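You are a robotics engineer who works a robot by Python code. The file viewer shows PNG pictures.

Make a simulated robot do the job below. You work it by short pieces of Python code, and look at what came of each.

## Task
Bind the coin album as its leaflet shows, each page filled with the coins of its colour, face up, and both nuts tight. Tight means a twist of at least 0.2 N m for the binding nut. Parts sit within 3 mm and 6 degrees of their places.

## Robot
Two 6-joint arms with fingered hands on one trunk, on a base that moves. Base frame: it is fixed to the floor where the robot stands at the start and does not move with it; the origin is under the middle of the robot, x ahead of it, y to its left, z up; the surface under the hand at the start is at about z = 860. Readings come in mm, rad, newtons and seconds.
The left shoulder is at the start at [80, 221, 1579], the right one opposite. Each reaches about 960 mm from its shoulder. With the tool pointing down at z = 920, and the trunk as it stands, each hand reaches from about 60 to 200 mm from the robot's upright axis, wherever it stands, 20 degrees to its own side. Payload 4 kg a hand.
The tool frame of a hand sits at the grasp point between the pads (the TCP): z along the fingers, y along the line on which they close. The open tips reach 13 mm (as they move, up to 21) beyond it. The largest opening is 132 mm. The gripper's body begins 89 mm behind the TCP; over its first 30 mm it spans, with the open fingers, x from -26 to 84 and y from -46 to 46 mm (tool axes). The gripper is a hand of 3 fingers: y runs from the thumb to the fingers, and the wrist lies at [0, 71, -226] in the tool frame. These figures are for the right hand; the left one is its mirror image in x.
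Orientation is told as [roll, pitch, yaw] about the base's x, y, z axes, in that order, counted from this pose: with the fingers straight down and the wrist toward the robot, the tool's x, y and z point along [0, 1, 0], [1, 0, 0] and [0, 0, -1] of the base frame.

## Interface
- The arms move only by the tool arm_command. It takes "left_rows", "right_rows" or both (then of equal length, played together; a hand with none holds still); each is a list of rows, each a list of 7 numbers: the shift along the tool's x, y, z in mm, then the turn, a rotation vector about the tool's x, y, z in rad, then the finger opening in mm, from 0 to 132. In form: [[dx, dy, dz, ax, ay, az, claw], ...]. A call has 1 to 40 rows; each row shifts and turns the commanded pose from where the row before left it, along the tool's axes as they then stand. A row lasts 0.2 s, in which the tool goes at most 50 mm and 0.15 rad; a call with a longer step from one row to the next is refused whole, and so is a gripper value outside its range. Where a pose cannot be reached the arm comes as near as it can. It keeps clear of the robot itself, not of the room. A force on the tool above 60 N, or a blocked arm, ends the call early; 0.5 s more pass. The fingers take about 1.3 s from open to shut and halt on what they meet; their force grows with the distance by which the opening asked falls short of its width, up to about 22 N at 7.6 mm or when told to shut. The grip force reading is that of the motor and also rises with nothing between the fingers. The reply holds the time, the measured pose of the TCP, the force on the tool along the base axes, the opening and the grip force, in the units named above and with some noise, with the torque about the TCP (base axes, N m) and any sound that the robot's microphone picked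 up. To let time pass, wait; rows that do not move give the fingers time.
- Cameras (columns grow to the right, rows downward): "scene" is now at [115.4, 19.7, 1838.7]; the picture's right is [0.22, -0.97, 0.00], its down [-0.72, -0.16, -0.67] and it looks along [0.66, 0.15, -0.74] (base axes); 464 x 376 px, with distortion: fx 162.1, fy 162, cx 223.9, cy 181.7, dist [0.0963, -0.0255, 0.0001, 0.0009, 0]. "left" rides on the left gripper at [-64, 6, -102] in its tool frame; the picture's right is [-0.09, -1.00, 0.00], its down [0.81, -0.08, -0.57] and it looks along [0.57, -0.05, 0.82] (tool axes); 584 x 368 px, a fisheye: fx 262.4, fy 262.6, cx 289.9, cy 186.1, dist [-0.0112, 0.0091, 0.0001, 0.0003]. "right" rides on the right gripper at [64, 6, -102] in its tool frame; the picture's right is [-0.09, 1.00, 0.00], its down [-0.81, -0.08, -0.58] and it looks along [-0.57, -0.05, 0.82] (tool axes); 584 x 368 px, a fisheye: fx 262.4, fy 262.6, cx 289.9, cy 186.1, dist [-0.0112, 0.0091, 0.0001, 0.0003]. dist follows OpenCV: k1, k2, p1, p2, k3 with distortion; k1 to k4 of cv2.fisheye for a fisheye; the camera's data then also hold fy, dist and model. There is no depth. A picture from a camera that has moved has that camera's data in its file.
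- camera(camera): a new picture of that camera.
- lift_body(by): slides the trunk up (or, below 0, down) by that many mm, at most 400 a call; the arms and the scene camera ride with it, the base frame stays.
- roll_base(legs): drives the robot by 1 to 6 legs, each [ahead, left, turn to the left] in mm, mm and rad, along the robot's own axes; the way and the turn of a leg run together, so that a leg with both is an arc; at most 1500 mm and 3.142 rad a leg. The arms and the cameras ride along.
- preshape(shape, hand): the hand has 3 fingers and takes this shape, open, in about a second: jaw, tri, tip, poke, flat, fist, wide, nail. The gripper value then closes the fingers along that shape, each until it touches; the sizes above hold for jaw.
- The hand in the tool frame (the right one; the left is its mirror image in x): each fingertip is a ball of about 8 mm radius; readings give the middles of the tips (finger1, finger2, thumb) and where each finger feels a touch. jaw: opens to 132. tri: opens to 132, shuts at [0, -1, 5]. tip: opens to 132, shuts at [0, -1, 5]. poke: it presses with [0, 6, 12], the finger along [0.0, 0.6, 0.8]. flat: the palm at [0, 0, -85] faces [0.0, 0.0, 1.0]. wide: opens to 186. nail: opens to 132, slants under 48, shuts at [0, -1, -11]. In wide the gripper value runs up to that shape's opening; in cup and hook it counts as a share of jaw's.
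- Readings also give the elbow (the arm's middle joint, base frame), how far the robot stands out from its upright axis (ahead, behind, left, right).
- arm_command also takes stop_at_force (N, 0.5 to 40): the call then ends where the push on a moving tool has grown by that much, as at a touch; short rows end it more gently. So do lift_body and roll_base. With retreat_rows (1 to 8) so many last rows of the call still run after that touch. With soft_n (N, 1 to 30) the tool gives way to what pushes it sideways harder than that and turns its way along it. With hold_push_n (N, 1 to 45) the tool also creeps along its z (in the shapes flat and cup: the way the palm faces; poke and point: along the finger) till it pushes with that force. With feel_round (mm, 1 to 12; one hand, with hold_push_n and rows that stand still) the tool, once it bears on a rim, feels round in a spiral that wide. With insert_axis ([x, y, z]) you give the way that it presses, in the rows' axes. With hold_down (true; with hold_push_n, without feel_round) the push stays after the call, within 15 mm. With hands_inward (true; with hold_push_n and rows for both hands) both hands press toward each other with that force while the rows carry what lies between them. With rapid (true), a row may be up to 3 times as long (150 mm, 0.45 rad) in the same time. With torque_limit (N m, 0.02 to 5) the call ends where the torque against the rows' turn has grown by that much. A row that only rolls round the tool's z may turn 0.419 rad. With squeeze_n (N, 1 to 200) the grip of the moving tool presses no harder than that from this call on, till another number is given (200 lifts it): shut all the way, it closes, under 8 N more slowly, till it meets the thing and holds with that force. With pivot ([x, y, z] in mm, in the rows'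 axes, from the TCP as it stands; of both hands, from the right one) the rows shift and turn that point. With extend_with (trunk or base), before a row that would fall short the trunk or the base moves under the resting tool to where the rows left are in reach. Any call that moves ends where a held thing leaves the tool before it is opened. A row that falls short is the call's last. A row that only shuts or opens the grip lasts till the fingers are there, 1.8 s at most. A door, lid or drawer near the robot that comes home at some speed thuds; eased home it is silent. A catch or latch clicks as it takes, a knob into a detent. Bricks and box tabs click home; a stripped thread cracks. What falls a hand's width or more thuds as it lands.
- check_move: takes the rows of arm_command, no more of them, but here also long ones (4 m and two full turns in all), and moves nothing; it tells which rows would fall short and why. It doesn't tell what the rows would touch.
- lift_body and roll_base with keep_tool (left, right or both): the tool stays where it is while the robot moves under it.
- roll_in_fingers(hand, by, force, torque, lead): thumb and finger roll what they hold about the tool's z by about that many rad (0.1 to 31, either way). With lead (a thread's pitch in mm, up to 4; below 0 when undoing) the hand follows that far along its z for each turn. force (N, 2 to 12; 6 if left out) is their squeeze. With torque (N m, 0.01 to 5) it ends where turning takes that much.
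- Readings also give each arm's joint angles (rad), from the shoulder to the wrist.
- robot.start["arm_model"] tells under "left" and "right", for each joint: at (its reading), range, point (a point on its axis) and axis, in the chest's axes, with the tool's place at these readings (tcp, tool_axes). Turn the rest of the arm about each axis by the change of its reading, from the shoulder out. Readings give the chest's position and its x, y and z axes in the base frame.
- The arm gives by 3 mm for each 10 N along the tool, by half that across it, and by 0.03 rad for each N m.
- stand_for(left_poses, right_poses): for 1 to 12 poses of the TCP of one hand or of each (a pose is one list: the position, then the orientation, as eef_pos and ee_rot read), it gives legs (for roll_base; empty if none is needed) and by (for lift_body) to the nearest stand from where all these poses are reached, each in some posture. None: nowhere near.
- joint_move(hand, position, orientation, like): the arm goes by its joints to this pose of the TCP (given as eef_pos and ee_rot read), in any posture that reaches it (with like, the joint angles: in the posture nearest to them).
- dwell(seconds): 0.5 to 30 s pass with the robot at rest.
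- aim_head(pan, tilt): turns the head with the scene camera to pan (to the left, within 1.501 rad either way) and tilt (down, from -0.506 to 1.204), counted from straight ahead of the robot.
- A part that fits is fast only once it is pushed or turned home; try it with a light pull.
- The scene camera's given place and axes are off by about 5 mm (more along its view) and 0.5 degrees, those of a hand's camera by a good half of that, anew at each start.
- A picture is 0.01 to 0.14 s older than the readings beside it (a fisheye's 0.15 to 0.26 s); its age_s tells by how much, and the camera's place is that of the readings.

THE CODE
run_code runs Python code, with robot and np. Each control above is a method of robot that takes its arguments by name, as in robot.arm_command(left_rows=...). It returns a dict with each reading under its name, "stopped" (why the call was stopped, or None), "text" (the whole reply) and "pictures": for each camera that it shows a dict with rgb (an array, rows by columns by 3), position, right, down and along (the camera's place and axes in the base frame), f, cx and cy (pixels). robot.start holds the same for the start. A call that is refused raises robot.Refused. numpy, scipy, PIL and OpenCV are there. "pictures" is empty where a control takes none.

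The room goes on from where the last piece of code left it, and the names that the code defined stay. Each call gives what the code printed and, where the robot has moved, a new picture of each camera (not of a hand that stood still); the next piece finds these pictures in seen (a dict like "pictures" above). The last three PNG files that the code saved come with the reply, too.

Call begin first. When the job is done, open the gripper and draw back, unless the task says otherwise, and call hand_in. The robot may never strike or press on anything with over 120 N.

Request:
begin()

```text
The code runs in /workdir/runs/start0.
t: 0.0
left_eef_pos: [442.3, 593.1, 984.0]
left_ee_rot: [0.001, 0.002, 0.0]
left_contact_force: [0.3, -0.5, 0.0]
left_wrist_torque: [0.01, 0.03, 0.01]
left_width: 131.8
left_gripper_force: 0.1
left_shape: jaw
left_fingertips: [[-12.5, 73.8, 6.0], [11.5, 73.9, 4.6], [0.2, -74.8, 5.1]]
left_joint angles: [0.714, 0.559, 0.0, 0.923, -0.48, -1.998, -0.799]
left_elbow: [256.2, 373.5, 1279.0]
right_eef_pos: [615.7, -286.7, 986.4]
right_ee_rot: [0.001, 0.001, -0.002]
right_contact_force: [0.3, 0.0, 1.1]
right_wrist_torque: [0.0, 0.0, 0.0]
right_width: 131.8
right_gripper_force: 0.2
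right_shape: jaw
right_fingertips: [[12.4, 73.9, 5.0], [-12.3, 74.1, 4.5], [0.0, -74.9, 3.9]]
right_joint angles: [0.112, 0.754, 0.0, 0.576, -0.079, -2.023, -0.12]
right_elbow: [362.5, -251.9, 1330.9]
trunk travel left (down, up): [-832.0, 8.0]
robot x, y, heading: [0.5, 2.4, 0.0]
stands out: [746.0, 290.0, 650.0, 331.0]
chest position: [5.9, 0.8, 1578.6]
chest axes: [[1.0, 0.0, -0.0032], [0.0, 1.0, -0.0008], [0.0032, 0.0008, 1.0]]
head pan, tilt: [0.225, 0.829]
at 0 s; pictures: scene, right, left
```

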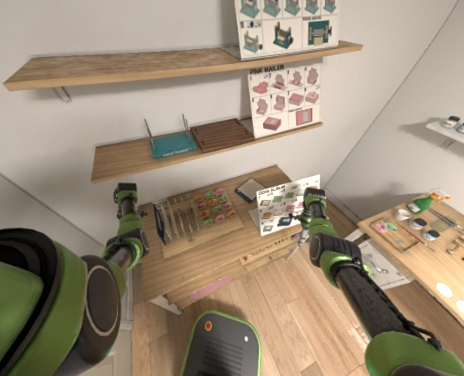

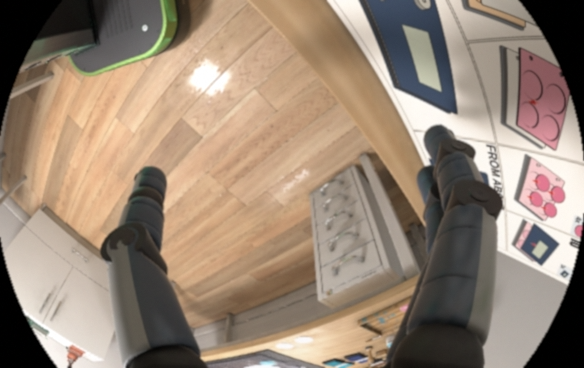

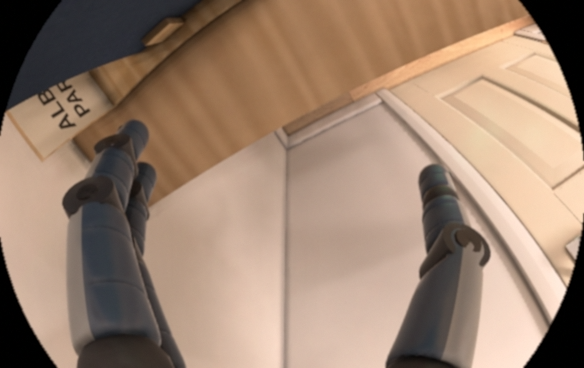

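```python
import pprint, cv2
from PIL import Image
s=robot.start
for k,v in s.items():
    if k not in('pictures',): print(k, ':', v if k!='text' else '')
for k,p in s['pictures'].items():
    print(k,{a:b for a,b in p.items() if a!='rgb'})
im=s['pictures']['scene']['rgb']
Image.fromarray(im[100:320,90:370]).resize((1400,1100),Image.LANCZOS).save('a.png')
print([m for m in dir(robot) if not m.startswith('_')])
```

```text
stopped : None
text : 
t : 0.0
left_eef_pos : [442.3, 593.1, 984.0]
left_ee_rot : [0.001, 0.002, 0.0]
left_contact_force : [0.3, -0.5, 0.0]
left_wrist_torque : [0.01, 0.03, 0.01]
left_width : 131.8
left_gripper_force : 0.1
left_shape : jaw
left_fingertips : [[-12.5, 73.8, 6.0], [11.5, 73.9, 4.6], [0.2, -74.8, 5.1]]
left_joint angles : [0.714, 0.559, 0.0, 0.923, -0.48, -1.998, -0.799]
left_elbow : [256.2, 373.5, 1279.0]
right_eef_pos : [615.7, -286.7, 986.4]
right_ee_rot : [0.001, 0.001, -0.002]
right_contact_force : [0.3, 0.0, 1.1]
right_wrist_torque : [0.0, 0.0, 0.0]
right_width : 131.8
right_gripper_force : 0.2
right_shape : jaw
right_fingertips : [[12.4, 73.9, 5.0], [-12.3, 74.1, 4.5], [0.0, -74.9, 3.9]]
right_joint angles : [0.112, 0.754, 0.0, 0.576, -0.079, -2.023, -0.12]
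right_elbow : [362.5, -251.9, 1330.9]
trunk travel left (down, up) : [-832.0, 8.0]
robot x, y, heading : [0.5, 2.4, 0.0]
stands out : [746.0, 290.0, 650.0, 331.0]
chest position : [5.9, 0.8, 1578.6]
chest axes : [[1.0, 0.0, -0.0032], [0.0, 1.0, -0.0008], [0.0032, 0.0008, 1.0]]
head pan, tilt : [0.225, 0.829]
arm_model : {'left': {'at': [0.71384, 0.55851, 0.0, 0.9231, -0.47927, -1.99823, -0.79866], 'range': [[-1.8675, 1.8675], [-1.15192, 2.16421], [0.0, 0.0], [0.03491, 2.56563], [-2.86234, 2.86234], [-2.00713, 2.00713], [-3.00197, 3.00197]], 'point': [[74.6, 219.5, 104.2], [75.0, 219.5, 0.6], [120.3, 258.7, -94.7], [250.5, 371.0, -296.6], [330.5, 440.2, -343.9], [505.6, 591.9, -363.9], [460.9, 591.9, -417.7]], 'axis': [[-0.0032, -0.0008, 1.0], [0.6547, -0.7559, 0.0015], [0.0, 0.0, 0.0], [0.6547, -0.7559, 0.0015], [-0.7531, -0.6522, 0.0861], [0.5514, -0.6972, -0.4581], [0.6386, -0.0004, 0.7695]], 'slides': [False, False, False, False, False, False, False], 'tcp': [436.1, 592.0, -589.9], 'tool_axes': [[-0.0002, 1.0, 0.0008], [1.0, 0.0002, 0.0054], [0.0054, 0.0008, -1.0]]}, 'right': {'at': [0.11118, 0.75485, 0.0, 0.57561, -0.07906, -2.02231, -0.12008], 'range': [[-1.8675, 1.8675], [-1.15192, 2.16421], [0.0, 0.0], [0.03491, 2.56563], [-2.86234, 2.86234], [-2.00713, 2.00713], [-3.00197, 3.00197]], 'point': [[74.6, -222.2, 103.8], [75.0, -222.1, 0.2], [151.8, -230.6, -81.5], [358.6, -253.5, -246.1], [455.4, -264.2, -308.7], [680.1, -289.2, -363.3], [635.4, -289.2, -417.2]], 'axis': [[0.0032, 0.0008, -1.0], [-0.1109, -0.9938, -0.0012], [0.0, 0.0, 0.0], [-0.1109, -0.9938, -0.0012], [0.966, -0.1075, -0.2351], [-0.0921, -0.9929, 0.0756], [-0.6389, 0.0007, -0.7693]], 'slides': [False, False, False, False, False, False, False], 'tcp': [610.5, -289.0, -589.3], 'tool_axes': [[0.0, 1.0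, 0.0009], [1.0, 0.0, 0.0051], [0.0051, 0.0009, -1.0]]}}
scene {'position': array([ 115.4,   19.7, 1838.7]), 'right': array([ 2.225e-01, -9.749e-01,  1.000e-04]), 'down': array([-0.7209, -0.1646, -0.6732]), 'along': array([ 0.6563,  0.1497, -0.7395]), 'f': 162.1, 'cx': 223.9, 'cy': 181.7, 'fy': 162.0, 'dist': array([ 0.0963, -0.0255,  0.0001,  0.0009,  0.    ]), 'model': 'radial', 'age_s': 0.109}
right {'position': array([ 624.5, -223.2, 1088.8]), 'right': array([ 0.9957, -0.0925, -0.0014]), 'down': array([-0.0748, -0.8138,  0.5762]), 'along': array([-0.0545, -0.5736, -0.8173]), 'f': 262.4, 'cx': 289.9, 'cy': 186.1, 'fy': 262.6, 'dist': array([-0.0112,  0.0091,  0.0001,  0.0003]), 'model': 'fisheye', 'age_s': 0.209}
left {'position': array([ 448.5,  527.9, 1088.2]), 'right': array([-0.9956, -0.0934,  0.0026]), 'down': array([-0.075 ,  0.816 ,  0.5731]), 'along': array([-0.0556,  0.5704, -0.8195]), 'f': 262.4, 'cx': 289.9, 'cy': 186.1, 'fy': 262.6, 'dist': array([-0.0112,  0.0091,  0.0001,  0.0003]), 'model': 'fisheye', 'age_s': 0.235}
['Refused', 'start']
at 0 s; pictures: a.png
```

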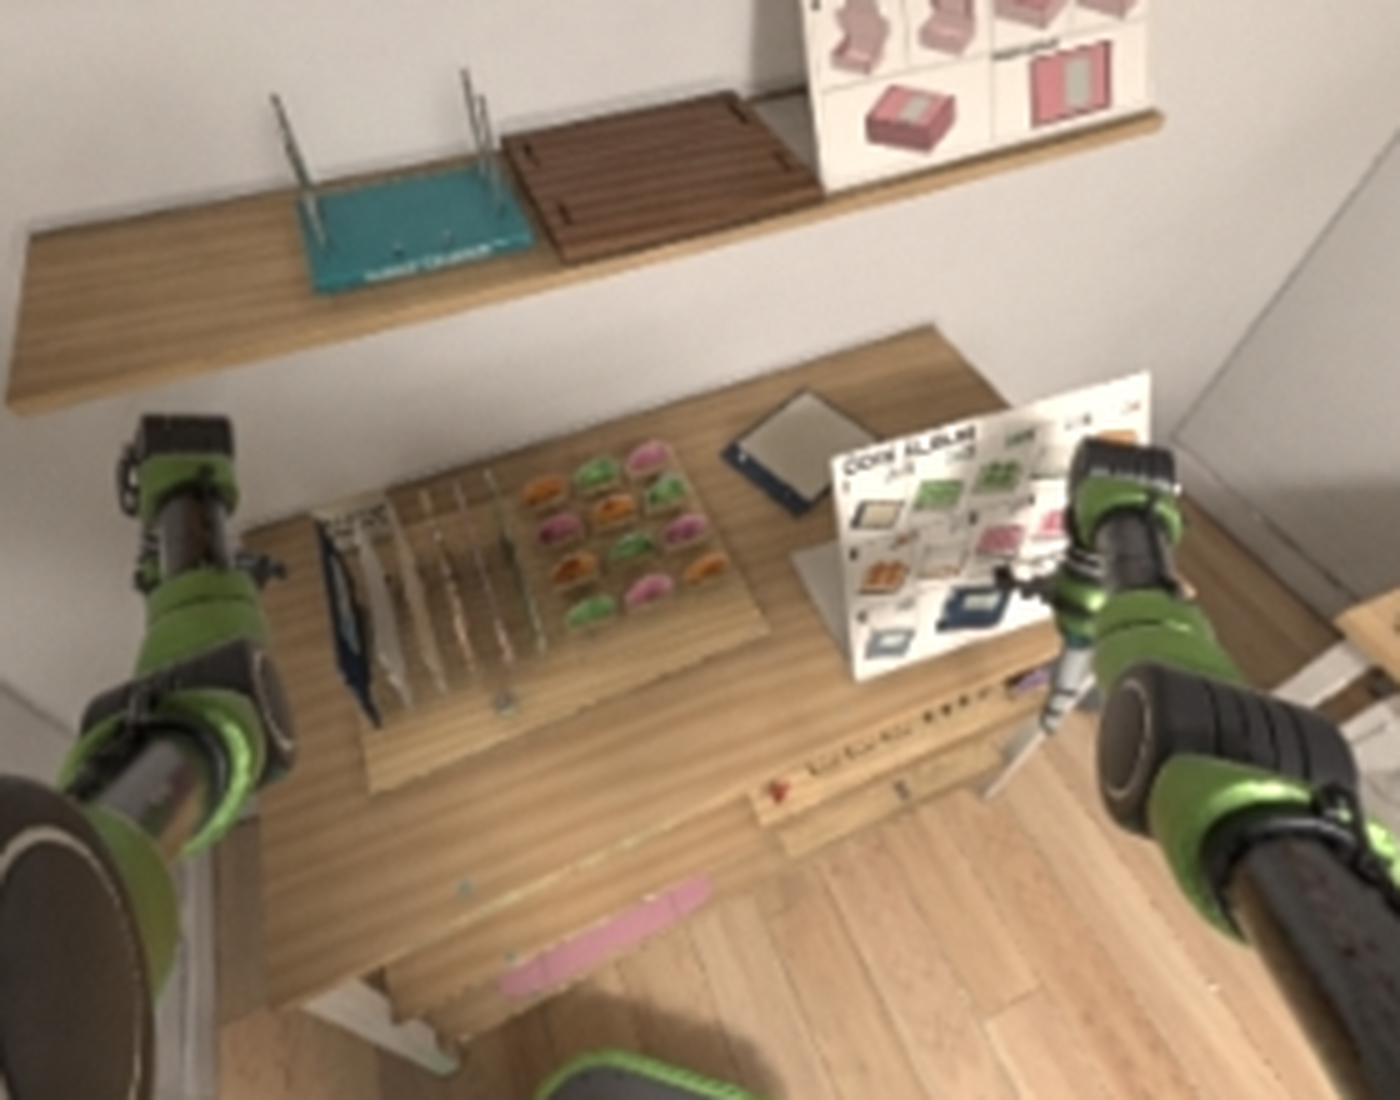

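```python
helper=r'''
import numpy as np, cv2
from PIL import Image
from scipy.spatial.transform import Rotation as Ro
R0=np.array([[0,1,0],[1,0,0],[0,0,-1.]]).T
def rpy2R(r): return Ro.from_euler('xyz',r).as_matrix()@R0
def R2rpy(R): return Ro.from_matrix(R@R0.T).as_euler('xyz')
def camR(p): 
    M=np.array([p['right'],p['down'],p['along']]).T
    u,_,vt=np.linalg.svd(M); return u@vt
def Kof(p): return np.array([[p['f'],0,p['cx']],[0,p.get('fy',p['f']),p['cy']],[0,0,1.]])
def ray_cam(p,uv):
    uv=np.atleast_2d(np.array(uv,float))
    if p['model']=='fisheye':
        x=(uv[:,0]-p['cx'])/p['f']; y=(uv[:,1]-p['cy'])/p['fy']
        rd=np.hypot(x,y); th=rd.copy(); k=p['dist']
        for i in range(10):
            th=rd/(1+k[0]*th**2+k[1]*th**4+k[2]*th**6+k[3]*th**8)
        s=np.sin(th)/np.maximum(rd,1e-9)
        d=np.c_[x*s,y*s,np.cos(th)]
    else:
        n=cv2.undistortPoints(uv.reshape(-1,1,2),Kof(p),np.array(p['dist'],float)).reshape(-1,2)
        d=np.c_[n,np.ones(len(n))]
    return d/np.linalg.norm(d,axis=1,keepdims=True)
def ray(p,uv): return ray_cam(p,uv)@camR(p).T
def bp(p,uv,z):
    d=ray(p,uv); o=np.array(p['position'])
    t=(z-o[2])/d[:,2]
    return o+d*t[:,None]
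def bpplane(p,uv,p0,n):
    d=ray(p,uv); o=np.array(p['position']); n=np.array(n,float)
    t=((np.array(p0)-o)@n)/(d@n)
    return o+d*t[:,None]
def proj(p,P):
    P=np.atleast_2d(np.array(P,float))
    c=(P-np.array(p['position']))@camR(p)
    k=p['dist']
    if p['model']=='fisheye':
        r=np.hypot(c[:,0],c[:,1]); th=np.arctan2(r,c[:,2])
        td=th*(1+k[0]*th**2+k[1]*th**4+k[2]*th**6+k[3]*th**8)
        s=td/np.maximum(r,1e-9)
        return np.c_[p['cx']+p['f']*c[:,0]*s,p['cy']+p['fy']*c[:,1]*s]
    x=c[:,0]/c[:,2]; y=c[:,1]/c[:,2]; r2=x*x+y*y
    g=1+k[0]*r2+k[1]*r2*r2+k[4]*r2**3
    xd=x*g+2*k[2]*x*y+k[3]*(r2+2*x*x); yd=y*g+k[2]*(r2+2*y*y)+2*k[3]*x*y
    return np.c_[p['cx']+p['f']*xd,p['cy']+p['fy']*yd]
def tri(obs):
    A=np.zeros((3,3)); b=np.zeros(3)
    for p,uv in obs:
        d=ray(p,uv)[0]; M=np.eye(3)-np.outer(d,d); A+=M; b+=M@np.array(p['position'])
    X=np.linalg.solve(A,b)
    return X,[np.round(proj(p,X)[0]-np.array(uv),1) for p,uv in obs]
def rect(p,o,ex,ey,w,h,s,interp=cv2.INTER_CUBIC):
    # picture of the plane o + a*ex + b*ey ; a to the right, b down; s px per mm
    a,b=np.meshgrid(np.arange(int(w*s))/s,np.arange(int(h*s))/s)
    P=np.array(o,float)+a[...,None]*np.array(ex,float)+b[...,None]*np.array(ey,float)
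    uv=proj(p,P.reshape(-1,3)).reshape(a.shape+(2,)).astype(np.float32)
    return cv2.remap(p['rgb'],uv[...,0],uv[...,1],interp)
def save(im,name): Image.fromarray(np.ascontiguousarray(im).astype(np.uint8)).save(name)
def zoom(p,box=None,s=3,name='z.png',grid=0):
    im=p['rgb']
    if box is None: box=(0,0,im.shape[1],im.shape[0])
    x0,y0,x1,y1=box
    c=cv2.resize(np.ascontiguousarray(im[y0:y1,x0:x1]),None,fx=s,fy=s,interpolation=cv2.INTER_CUBIC)
    if grid:
        for x in range((x0//grid+1)*grid,x1,grid):
            X=int((x-x0+.5)*s); cv2.line(c,(X,0),(X,10),(255,255,0),1); cv2.putText(c,str(x),(X-12,24),0,0.4,(255,255,0),1)
        for y in range((y0//grid+1)*grid,y1,grid):
            Y=int((y-y0+.5)*s); cv2.line(c,(0,Y),(10,Y),(255,255,0),1); cv2.putText(c,str(y),(12,Y+4),0,0.4,(255,255,0),1)
    if name: save(c,name)
    return c
'''
open('/workdir/helper.py','w').write(helper)
exec(helper)
np.set_printoptions(precision=1,suppress=True,linewidth=150)
p=s['pictures']['scene']
def a2(x,y): return [90+x/5,100+y/5]
for n,xy in dict(tFL=(275,1005),tBL=(245,530),tBR=(935,325),trayFL=(370,795),trayFR=(768,632),trayBR=(670,430),cover=(800,450),leafL=(858,680),leafR=(1060,620),nut=(505,703)).items():
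    print(n,bp(p,a2(*xy),860))
```

```text
tFL [[155.8 412.4 860. ]]
tBL [[625.7 748.8 860. ]]
tBR [[1285.3 -198.   860. ]]
trayFL [[340.9 414.  860. ]]
trayFR [[630.3   6.2 860. ]]
trayBR [[939.  206.7 860. ]]
cover [[944.1   0.5 860. ]]
leafL [[ 593.  -110.4  860. ]]
leafR [[ 735.8 -356.   860. ]]
nut [[468.3 305.  860. ]]
at 0 s; pictures: none, as the robot has not moved
```

```python
kin=r'''
from scipy.optimize import least_squares
AM=robot.start['arm_model']
IDX=[0,1,3,4,5,6]
def rot(a,t):
    a=np.array(a,float); a/=np.linalg.norm(a)
    K=np.array([[0,-a[2],a[1]],[a[2],0,-a[0]],[-a[1],a[0],0]])
    return np.eye(3)+np.sin(t)*K+(1-np.cos(t))*K@K
def fk(h,q,pts=False):
    m=AM[h]; R=np.eye(3); t=np.zeros(3); P=[]
    for i in IDX:
        p=np.array(m['point'][i]); P.append(R@p+t)
        Ri=rot(m['axis'][i],q[i]-m['at'][i])
        t=t+R@(p-Ri@p); R=R@Ri
    T=np.array(m['tool_axes']).T
    u,_,vt=np.linalg.svd(T); T=u@vt
    if pts: return R@np.array(m['tcp'])+t,R@T,np.array(P)
    return R@np.array(m['tcp'])+t,R@T
ST={}
def upd(r):
    for k,v in r.items():
        if k not in('pictures','text'): ST[k]=v
    return r
def chest(): return np.array(ST['chest position']),np.array(ST['chest axes']).T
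def ik(h,pos,R,q0=None,ch=None,tries=1):
    cp,cR=ch if ch is not None else chest()
    pl=cR.T@(np.array(pos)-cp); Rl=cR.T@R
    rg=np.array(AM[h]['range'])[IDX]
    if q0 is None: q0=ST[h+'_joint angles']
    def full(x):
        q=np.zeros(7); q[IDX]=x; return q
    def f(x):
        p,Rr=fk(h,full(x))
        return np.r_[p-pl,200*Ro.from_matrix(Rr@Rl.T).as_rotvec()]
    out=[]
    rs=np.random.RandomState(0)
    for k in range(tries):
        x0=np.clip(np.array(q0)[IDX],rg[:,0]+1e-3,rg[:,1]-1e-3) if k==0 else rs.uniform(rg[:,0],rg[:,1])
        r=least_squares(f,x0,bounds=(rg[:,0],rg[:,1]),max_nfev=40)
        out.append((np.linalg.norm(r.fun),full(r.x),min((r.x-rg[:,0]).min(),(rg[:,1]-r.x).min())))
    if tries==1: return out[0]
    good=[]
    for o in out:
        if o[0]<2 and all(np.abs(o[1]-g[1]).max()>0.1 for g in good): good.append(o)
    return good
def pose(h): return np.array(ST[h+'_eef_pos'],float),rpy2R(ST[h+'_ee_rot'])
'''
open('/workdir/kin.py','w').write(kin); exec(kin)
upd(robot.start)
for h in('left','right'):
    p,R=fk(h,ST[h+'_joint angles']); cp,cR=chest(); print(cp+cR@p,R2rpy(cR@R))
r=upd(robot.aim_head(pan=0.6,tilt=1.1)); print(r['pictures'].keys())
r=robot.camera(camera='scene'); p1=r['pictures']['scene']
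r=upd(robot.aim_head(pan=0.6,tilt=0.5)); 
r=robot.camera(camera='scene'); p2=r['pictures']['scene']
print(r['text'])
zoom(p1,s=2,name='a.png');zoom(p2,s=2,name='b.png')
```

```text
[440.2 592.7 987.1] [ 0. -0. -0.]
[ 613.9 -289.   987.3] [ 0. -0. -0.]
dict_keys([])
taken
at 3 s; pictures: scene, a.png, b.png
```

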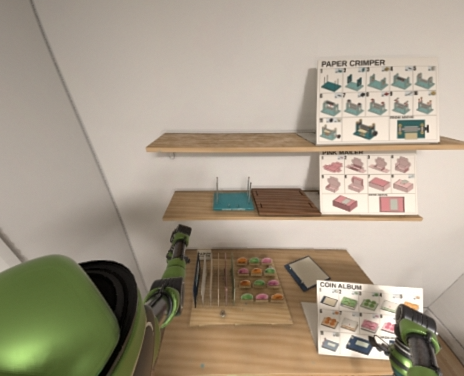

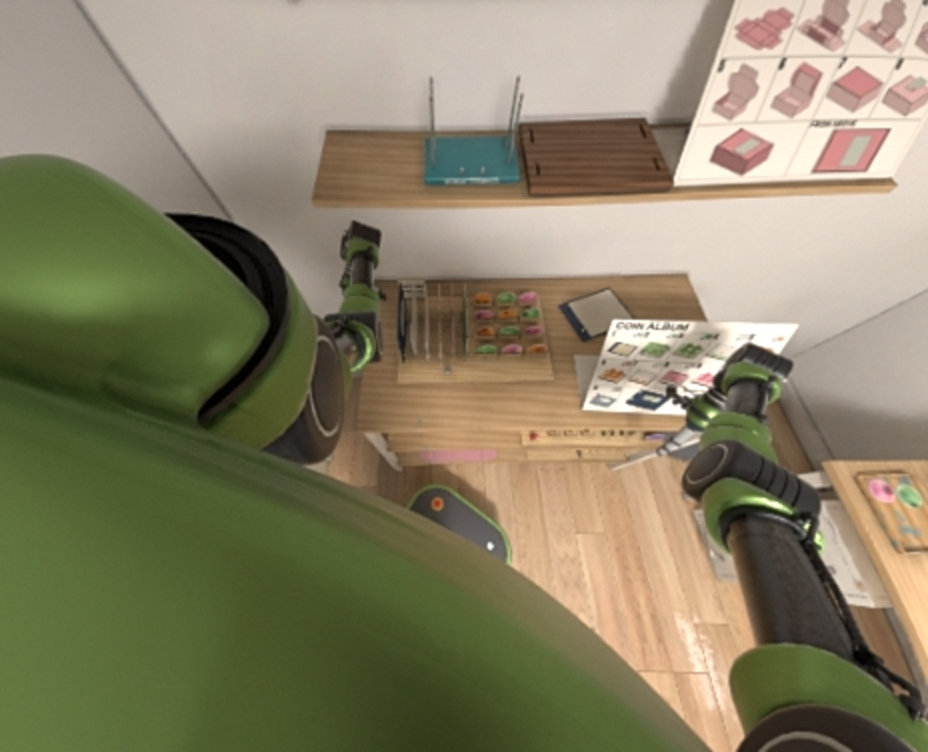

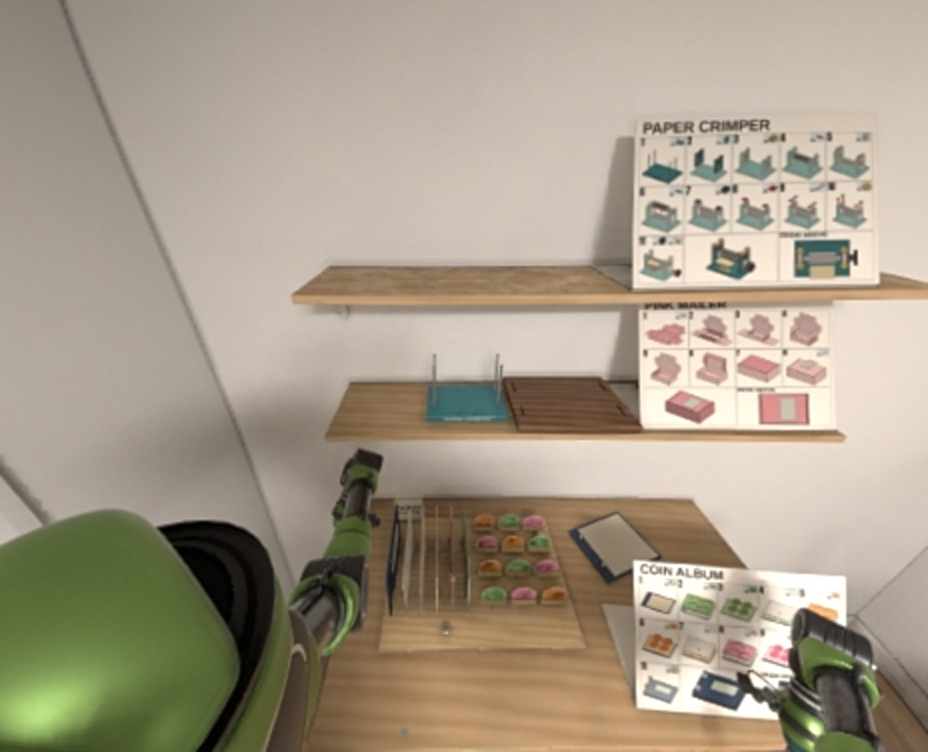

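```python
np.set_printoptions(precision=2,suppress=True,linewidth=150)
A=bp(p1,[[360/2,431/2],[700/2,428/2],[390/2,280/2],[687/2,274/2]],860); print(A)
for a,b in((0,1),(2,3)):
    d=A[a]-A[b]; print(np.arctan2(d[1],d[0])-np.pi/2)
TH=0.60
U=np.array([np.cos(TH),np.sin(TH),0]);V=np.array([-np.sin(TH),np.cos(TH),0]);Z=np.array([0,0,1.])
TM=np.array([U,V,Z]).T
def W(u,v,z): return TM@np.array([u,v,z],float)
def T(P): return np.array(P)@TM
print(T(A))
def top(p,u0,u1,v0,v1,z,s=1,name=None,grid=50):
    im=rect(p,W(u1,v1,z),-V,-U,v1-v0,u1-u0,s).copy()
    if grid:
        for u in range(int(np.ceil(u0/grid))*grid,int(u1)+1,grid):
            Y=int((u1-u)*s); cv2.line(im,(0,Y),(12,Y),(255,255,0),1); cv2.putText(im,str(u),(14,Y+4),0,0.4,(255,255,0),1)
        for v in range(int(np.ceil(v0/grid))*grid,int(v1)+1,grid):
            X=int((v1-v)*s); cv2.line(im,(X,0),(X,12),(255,255,0),1); cv2.putText(im,str(v),(X-14,26),0,0.4,(255,255,0),1)
    if name: save(im,name)
    return im
top(p2,250,1050,-1000,400,860,1,'a.png');
print(T(p1['position']),T(p2['position']))
for n,(a,b) in dict(shelfFL=((313,200),(326,436)),shelfBL=((326,130),(350,382)),leafTL=((614,320),(634,561)),leafTR=((797,323),(846,575))).items():
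    X,e=tri([(p1,np.array(a)/2),(p2,np.array(b)/2)]); print(n,T(X),e, T(bpplane(p2,np.array(b)/2,W(980,0,0),U)))
```

```text
[[ 156.1   402.2   860.  ]
 [ 728.27 -402.44  860.  ]
 [ 657.46  694.85  860.  ]
 [1285.16 -197.73  860.  ]]
0.6181289213236631
0.6128980344720127
[[ 355.93  243.81  860.  ]
 [ 373.83 -743.36  860.  ]
 [ 934.97  202.26  860.  ]
 [ 949.04 -888.85  860.  ]]
[  95.27  -18.89 1818.9 ] [ 124.54  -18.8  1867.8 ]
shelfFL [ 701.82  259.43 1360.25] [array([-0.3, -0. ]), array([ 0.3, -0. ])] [[ 980.    395.42 1115.62]]
shelfBL [ 901.27  256.21 1379.69] [array([-0.3, -0. ]), array([0.2, 0. ])] [[ 980.    285.57 1330.28]]
leafTL [ 560.58 -420.67 1140.78] [array([-0.8, -0.2]), array([1. , 0.4])] [[ 980.   -797.62  446.56]]
leafTR [ 571.67 -872.07 1101.68] [array([-0.2, -0. ]), array([0.2, 0.1])] [[  980.   -1648.85   403.01]]
at 3 s; pictures: a.png
```

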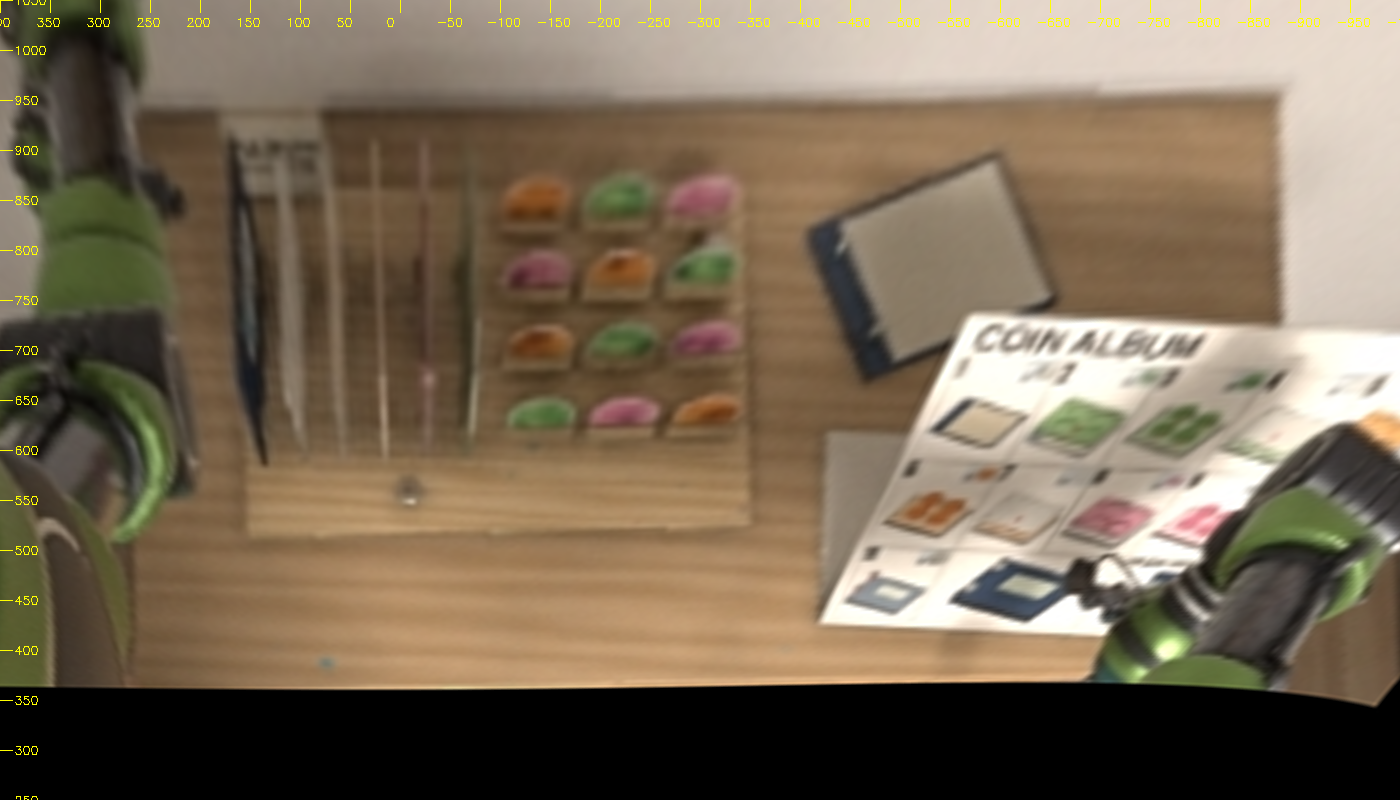

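```python
TH=0.615
U=np.array([np.cos(TH),np.sin(TH),0]);V=np.array([-np.sin(TH),np.cos(TH),0]);TM=np.array([U,V,Z]).T
def cam(c): return robot.camera(camera=c)['pictures'][c]
upd(robot.aim_head(pan=1.5,tilt=0.6)); p3=cam('scene')
upd(robot.aim_head(pan=-1.5,tilt=0.7)); p4=cam('scene')
upd(robot.aim_head(pan=-0.5,tilt=0.7)); p5=cam('scene')
zoom(p3,s=2,name='a.png');zoom(p4,s=2,name='b.png');zoom(p5,s=2,name='c.png');
```

```text
at 9 s; pictures: scene, a.png, b.png, c.png
```

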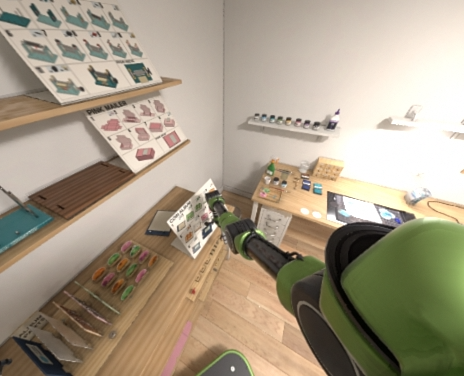

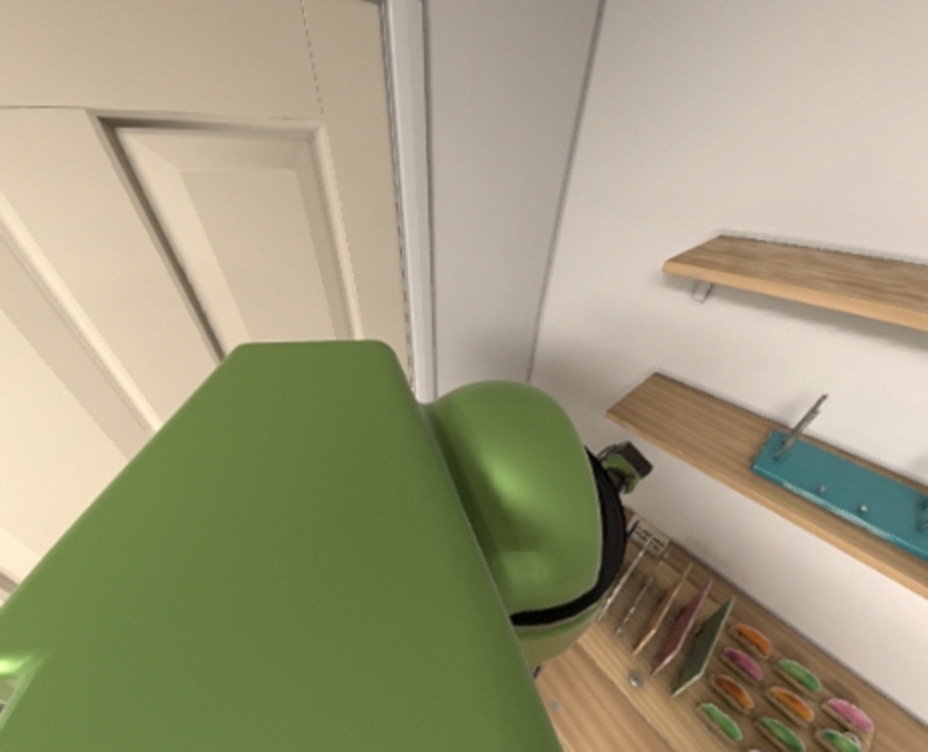

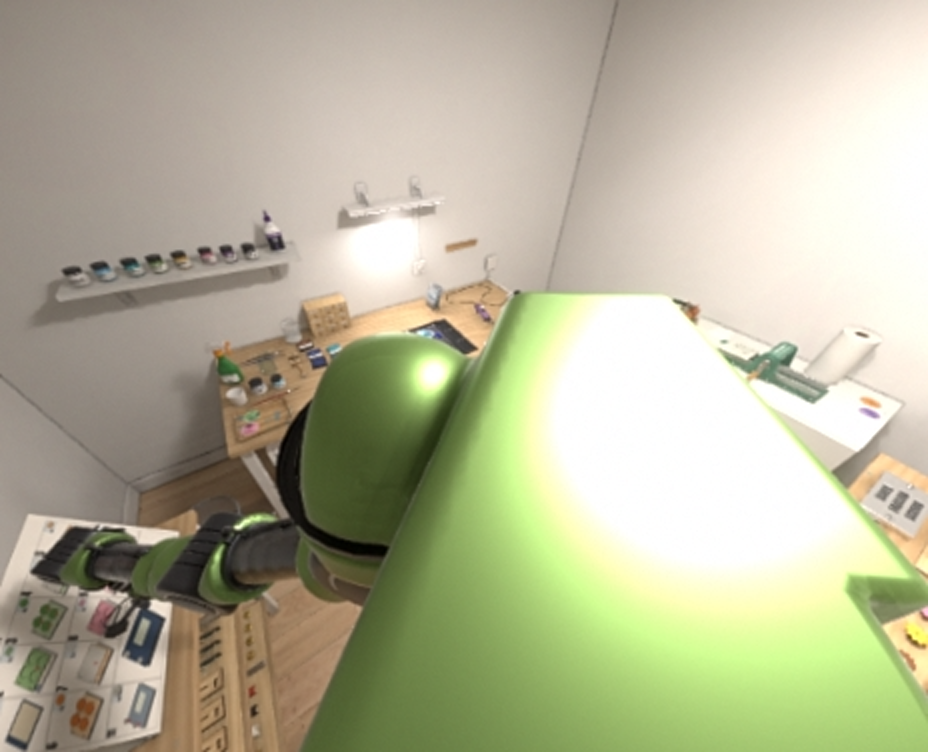

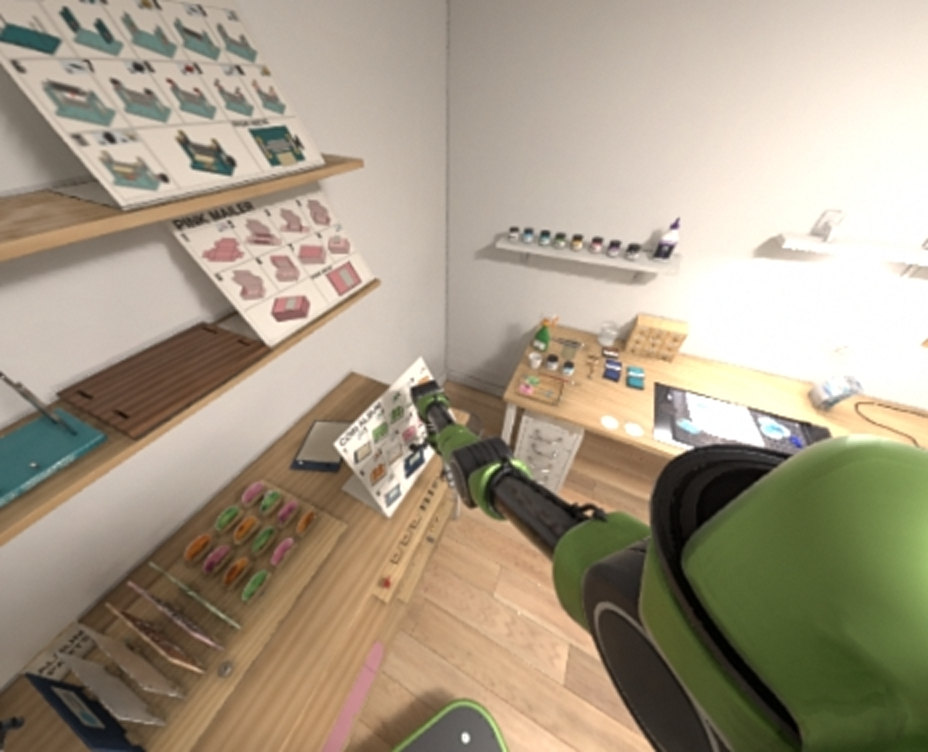

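```python
print(T(bpplane(p2,[[120,226],[40,50]],W(950,0,0),U)))
a=-330*U; b=-300*V
r=upd(robot.roll_base(legs=[[a[0],a[1],0],[b[0],b[1],0],[0,0,TH]])); print(r['text'])
upd(robot.aim_head(pan=0,tilt=0.75));
```

```text
[[ 950.    644.61 1089.19]
 [ 950.    658.4  1981.98]]
t: 14.2
left_eef_pos: [-66.9, 304.9, 984.4]
left_ee_rot: [-0.004, -0.001, 0.606]
left_contact_force: [0.4, 0.8, 0.3]
left_wrist_torque: [-0.03, 0.0, 0.0]
left_width: 131.8
left_gripper_force: 0.2
left_shape: jaw
left_fingertips: [[-12.5, 73.8, 6.0], [11.5, 73.9, 4.6], [0.2, -74.8, 5.1]]
left_joint angles: [0.714, 0.56, 0.0, 0.922, -0.478, -1.998, -0.799]
left_elbow: [-94.8, 17.2, 1280.0]
right_eef_pos: [578.1, -321.6, 986.6]
right_ee_rot: [-0.003, 0.003, 0.607]
right_contact_force: [0.3, -0.6, 1.0]
right_wrist_torque: [-0.04, -0.01, 0.01]
right_width: 131.8
right_gripper_force: 0.0
right_shape: jaw
right_fingertips: [[12.4, 73.9, 5.0], [-12.3, 74.1, 4.5], [0.0, -74.9, 3.9]]
right_joint angles: [0.11, 0.759, 0.0, 0.565, -0.08, -2.019, -0.119]
right_elbow: [349.5, -437.6, 1334.4]
trunk travel left (down, up): [-832.0, 8.0]
robot x, y, heading: [-93.3, -435.4, 0.606]
stands out: [746.0, 290.0, 652.0, 329.0]
chest position: [-91.5, -431.6, 1578.3]
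chest axes: [[0.8226, 0.5686, -0.0029], [-0.5686, 0.8226, -0.0021], [0.0012, 0.0034, 1.0]]
head pan, tilt: [-0.497, 0.7]
at 16 s; pictures: scene, right, left
```

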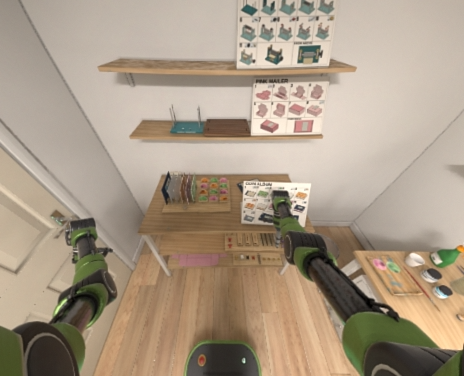

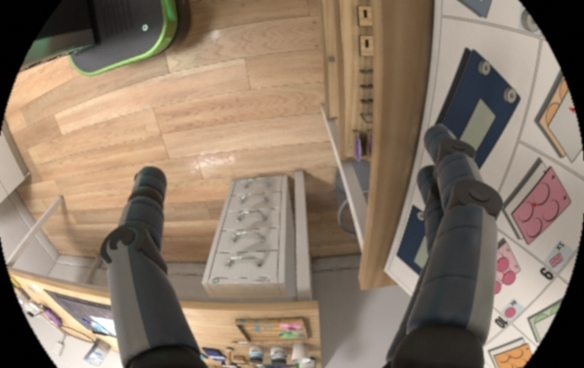

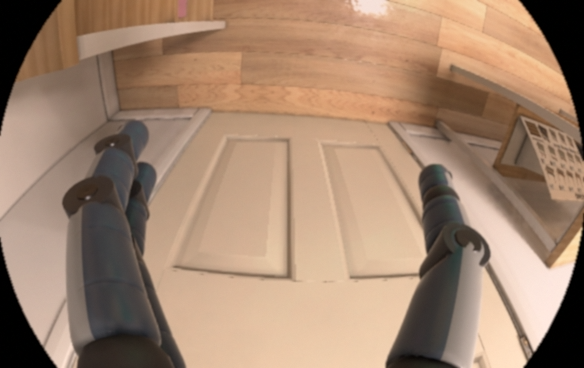

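```python
mv=r'''
def orth(M):
    u,_,vt=np.linalg.svd(M); return u@vt
CAMT={'right':(np.array([64,6,-102.]),orth(np.array([[-0.09,1,0],[-0.81,-0.08,-0.58],[-0.57,-0.05,0.82]]).T)),
      'left':(np.array([-64,6,-102.]),orth(np.array([[-0.09,-1,0],[0.81,-0.08,-0.57],[0.57,-0.05,0.82]]).T))}
GR={'left':132,'right':132}
def mkrows(p0,R0_,wps,g,step=40,astep=0.12):
    rows=[];p=np.array(p0,float);R=R0_.copy()
    for (p1,R1) in wps:
        p1=np.array(p1,float)
        rv=Ro.from_matrix(R.T@R1).as_rotvec()
        n=max(1,int(np.ceil(max(np.linalg.norm(p1-p)/step,np.linalg.norm(rv)/astep))))
        d=(p1-p)/n; dR=Ro.from_rotvec(rv/n).as_matrix()
        for i in range(n):
            rows.append([float(x) for x in list(R.T@d)+list(rv/n)+[g]]); R=R@dR
        p=p1
    return rows
def brief(r,h):
    P=T(r[h+'_eef_pos'])
    print(f"t={r['t']} {h} T={np.round(P,1)} rpyT={np.round(R2rpy(TM.T@rpy2R(r[h+'_ee_rot'])),3).tolist()} F={np.round(T(r[h+'_contact_force']),1)} w={r[h+'_width']} gf={r[h+'_gripper_force']} stop={r['stopped']}", *[f'{k}={r[k]}' for k in r if 'sound' in k or 'touch' in k])
def cmd(h,rows,quiet=False,**kw):
    r=upd(robot.arm_command(**{h+'_rows':rows},**kw)); GR[h]=rows[-1][6]
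    if not quiet: brief(r,h)
    return r
def path(h,wps,g=None,step=40,astep=0.12,quiet=False,**kw):
    if g is None: g=GR[h]
    p,R=pose(h)
    rows=mkrows(p,R,[(a,R if b is None else b) for a,b in wps],g,step,astep)
    while rows:
        r=cmd(h,rows[:40],quiet=quiet,**kw); rows=rows[40:]
        if r['stopped']: break
    return r
def move(h,p,R=None,g=None,**kw): return path(h,[(p,R)],g,**kw)
def RT(roll=0,pitch=0,yaw=0): return TM@rpy2R([roll,pitch,yaw])
def ikpath(h,wps,n=6,q0=None,ch=None,start=None):
    p,R=pose(h) if start is None else start
    q=ST[h+'_joint angles'] if q0 is None else q0
    worst=0;mm=9
    for p1,R1 in wps:
        rv=Ro.from_matrix(R.T@R1).as_rotvec()
        for i in range(1,n+1):
            e,q,m=ik(h,p+(p1-p)*i/n,R@Ro.from_rotvec(rv*i/n).as_matrix(),q,ch); worst=max(worst,e);mm=min(mm,m)
        p,R=p1,R1
    return worst,q,mm
def campose(h,cpos,target,roll):
    al=np.array(target,float)-cpos; al/=np.linalg.norm(al)
    ref=-Z if abs(al[2])<0.9 else -U
    dn=ref-al*(ref@al); dn/=np.linalg.norm(dn); rt=np.cross(dn,al)
    C=np.array([rt,dn,al]).T@rot([0,0,1],roll)
    R=C@CAMT[h][1].T
    return cpos-R@CAMT[h][0],R
def cam(c): return robot.camera(camera=c)['pictures'][c]
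def scam(c):
    upd(robot.dwell(seconds=0.5)); return cam(c)
'''
open('/workdir/mv.py','w').write(mv); exec(mv)
p6=seen['scene']
for n,(a,b) in dict(shelfFL=((129.5,137),(326,436)),shelfFR=((323,137),(846,436)),leafTL=((243,181),(634,561)),leafTR=((311,183),(846,575)),leafBL=((241,225),(636,709))).items():
    X,e=tri([(p6,np.array(a)),(p2,np.array(b)/2)]); print(n,T(X),e)
n=np.array([-0.9,0,0.43]); c=np.array([490,-640,1000.])
for roll in np.arange(-3.0,3.1,0.5):
    p,R=campose('right',W(*(c+n*300)),W(*c),roll)
    e,q,m=ikpath('right',[(p,R)])
    print(roll,T(p),R2rpy(TM.T@R),round(e,1),q,round(m,2))
```

```text
shelfFL [ 709.14  251.88 1357.1 ] [array([ 0., -0.]), array([-0.,  0.])]
shelfFR [ 720.29 -913.8  1346.03] [array([ 0.1, -0.1]), array([-0.1,  0.2])]
leafTL [ 564.12 -433.49 1127.76] [array([-0.1,  0.1]), array([ 0.1, -0.1])]
leafTR [ 548.33 -858.86 1121.54] [array([-0.1,  0.1]), array([ 0.1, -0.2])]
leafBL [ 422.2  -430.15  840.65] [array([ 0.2, -0.2]), array([-0.2,  0.5])]
-3.0 [ 325.95 -639.45 1071.47] [-0.52 -0.08  1.59] 5.4 [ 0.12  0.24  0.    1.58 -0.58 -1.3  -1.5 ] 0.0
-2.5 [ 326.39 -636.53 1072.39] [-0.47 -0.53  1.36] 6.8 [ 0.26  0.29  0.    1.53 -0.19 -1.46 -1.36] 0.0
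-2.0 [ 327.39 -634.46 1074.47] [-0.23 -0.94  0.97] 7.5 [ 0.39  0.32  0.    1.44  0.19 -1.53 -1.19] 0.0
-1.5 [ 328.69 -633.74 1077.19] [ 0.6  -1.18  0.02] 7.6 [ 0.49  0.32  0.    1.31  0.57 -1.53 -1.01] 0.0
-1.0 [ 329.97 -634.56 1079.88] [ 1.44 -0.95 -0.96] 7.5 [ 0.54  0.29  0.    1.17  0.96 -1.48 -0.86] 0.0
-0.5 [ 330.93 -636.71 1081.9 ] [ 1.69 -0.54 -1.35] 7.2 [ 0.54  0.24  0.    1.06  1.36 -1.38 -0.73] 0.0
0.0 [ 331.33 -639.66 1082.73] [ 1.74 -0.09 -1.58] 6.7 [ 0.47  0.17  0.    1.01  1.8  -1.24 -0.62] 0.0
0.5 [ 331.07 -642.7  1082.19] [ 1.68  0.36 -1.81] 6.2 [ 0.32  0.1   0.    1.05  2.3  -1.03 -0.57] 0.0
1.0 [ 330.22 -645.08 1080.4 ] [ 1.47  0.77 -2.14] 5.7 [ 0.16  0.04  0.    1.16  2.86 -0.79 -0.61] 0.0
1.5 [ 328.98 -646.21 1077.8 ] [ 0.88  1.05 -2.84] 67.8 [-0.05  0.6   0.    0.03 -2.73 -1.55 -0.73] 0.0
2.0 [ 327.65 -645.82 1075.03] [0.03 0.97 2.49] 0.0 [-0.07  0.07  0.    1.42 -1.79 -0.75 -1.37] 0.05
2.5 [ 326.57 -644.01 1072.76] [-0.36  0.61  1.98] 1.1 [-0.04  0.13  0.    1.53 -1.23 -0.95 -1.54] 0.0
3.0 [ 325.99 -641.22 1071.56] [-0.49  0.17  1.71] 4.3 [ 0.05  0.2   0.    1.58 -0.8  -1.18 -1.55] 0.0
at 16 s; pictures: none, as the robot has not moved
```

```python
p,R=campose('right',W(*(c+n*300)),W(*c),-2.5)
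move('right',W(290,-620,1020),RT(0,-0.4,0))
move('right',p,R)
pl1=scam('right')
up=np.array([0.47,0,0.883])
def leaf(p,o,w,h,s,name):
    im=rect(p,W(*o),-V,-W(*up),w,h,s); save(im,name); return im
leaf(pl1,np.array([425,-410,860])+up*340,480,360,3,'a.png');
```

```text
t=16.2 right T=[ 287.9 -597.1  984.9] rpyT=[-0.002, -0.005, -0.011] F=[0.5 0.2 0. ] w=131.8 gf=0.0 stop=None
t=17.1 right T=[ 288.8 -598.5  986.2] rpyT=[-0.003, -0.018, 0.011] F=[-0.2 -0.2  0.1] w=131.8 gf=0.1 stop=None
at 18 s; pictures: scene, a.png
```

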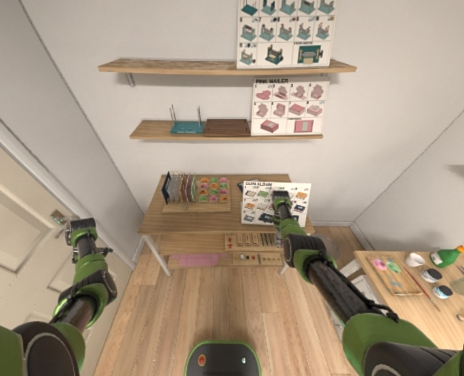

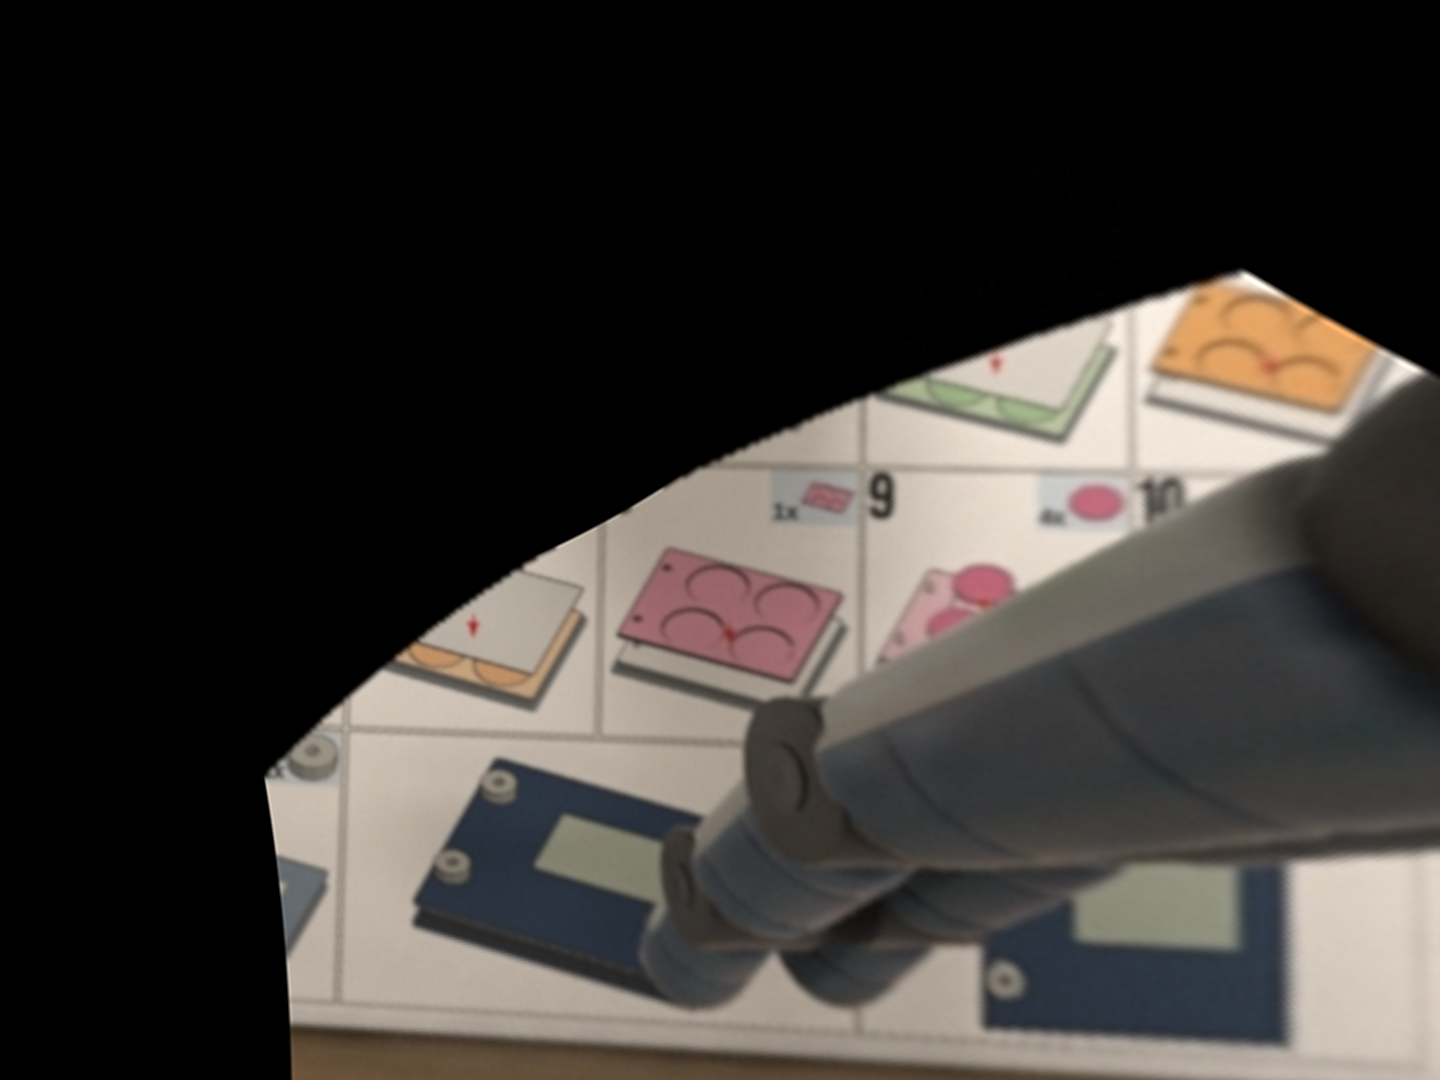

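```python
pp,RR=pose('right')
rows=mkrows(pp,RR,[(W(290,-620,1020),RT(0,-0.4,0))],132)
print(robot.check_move(right_rows=rows)['text'])
for wp in [(W(290,-600,985),RT(0,0.4,0)),(W(250,-600,985),RT(0,0.3,0)),(W(290,-600,985),RT(0,-0.4,0)),(W(290,-600,900),RT(0,0,0))]:
    print(ikpath('right',[wp]))
```

```text
right hand would fall short: row 1, 2, 3, 4 (row 1: joint 5 at its end (1 is at the shoulder); short by 10.0 mm and 0.087 rad; another posture of the arm reaches the last pose; with extend_with the robot looks for a place from which the rows are in reach)
right fingertips at the last pose, as now bent (base frame): [[644.0, -290.0, 1046.0], [658.0, -310.0, 1046.0], [539.0, -379.0, 988.0]]
(np.float64(58.016565682579696), array([ 0.1 ,  0.94,  0.  ,  0.19, -0.11, -2.01, -0.11]), np.float64(1.412203687323199e-13))
(np.float64(20.982806189922883), array([ 0.11,  0.93,  0.  ,  0.17, -0.11, -2.01, -0.11]), np.float64(4.440892098500626e-16))
(np.float64(1.1804766899905859), array([ 0.13,  0.39,  0.  ,  1.21, -0.04, -1.9 , -0.15]), np.float64(4.440892098500626e-16))
(np.float64(29.32398230167464), array([ 0.11,  0.82,  0.  ,  0.21, -0.08, -1.62, -0.1 ]), np.float64(0.14065293922652122))
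at 18 s; pictures: scene
```

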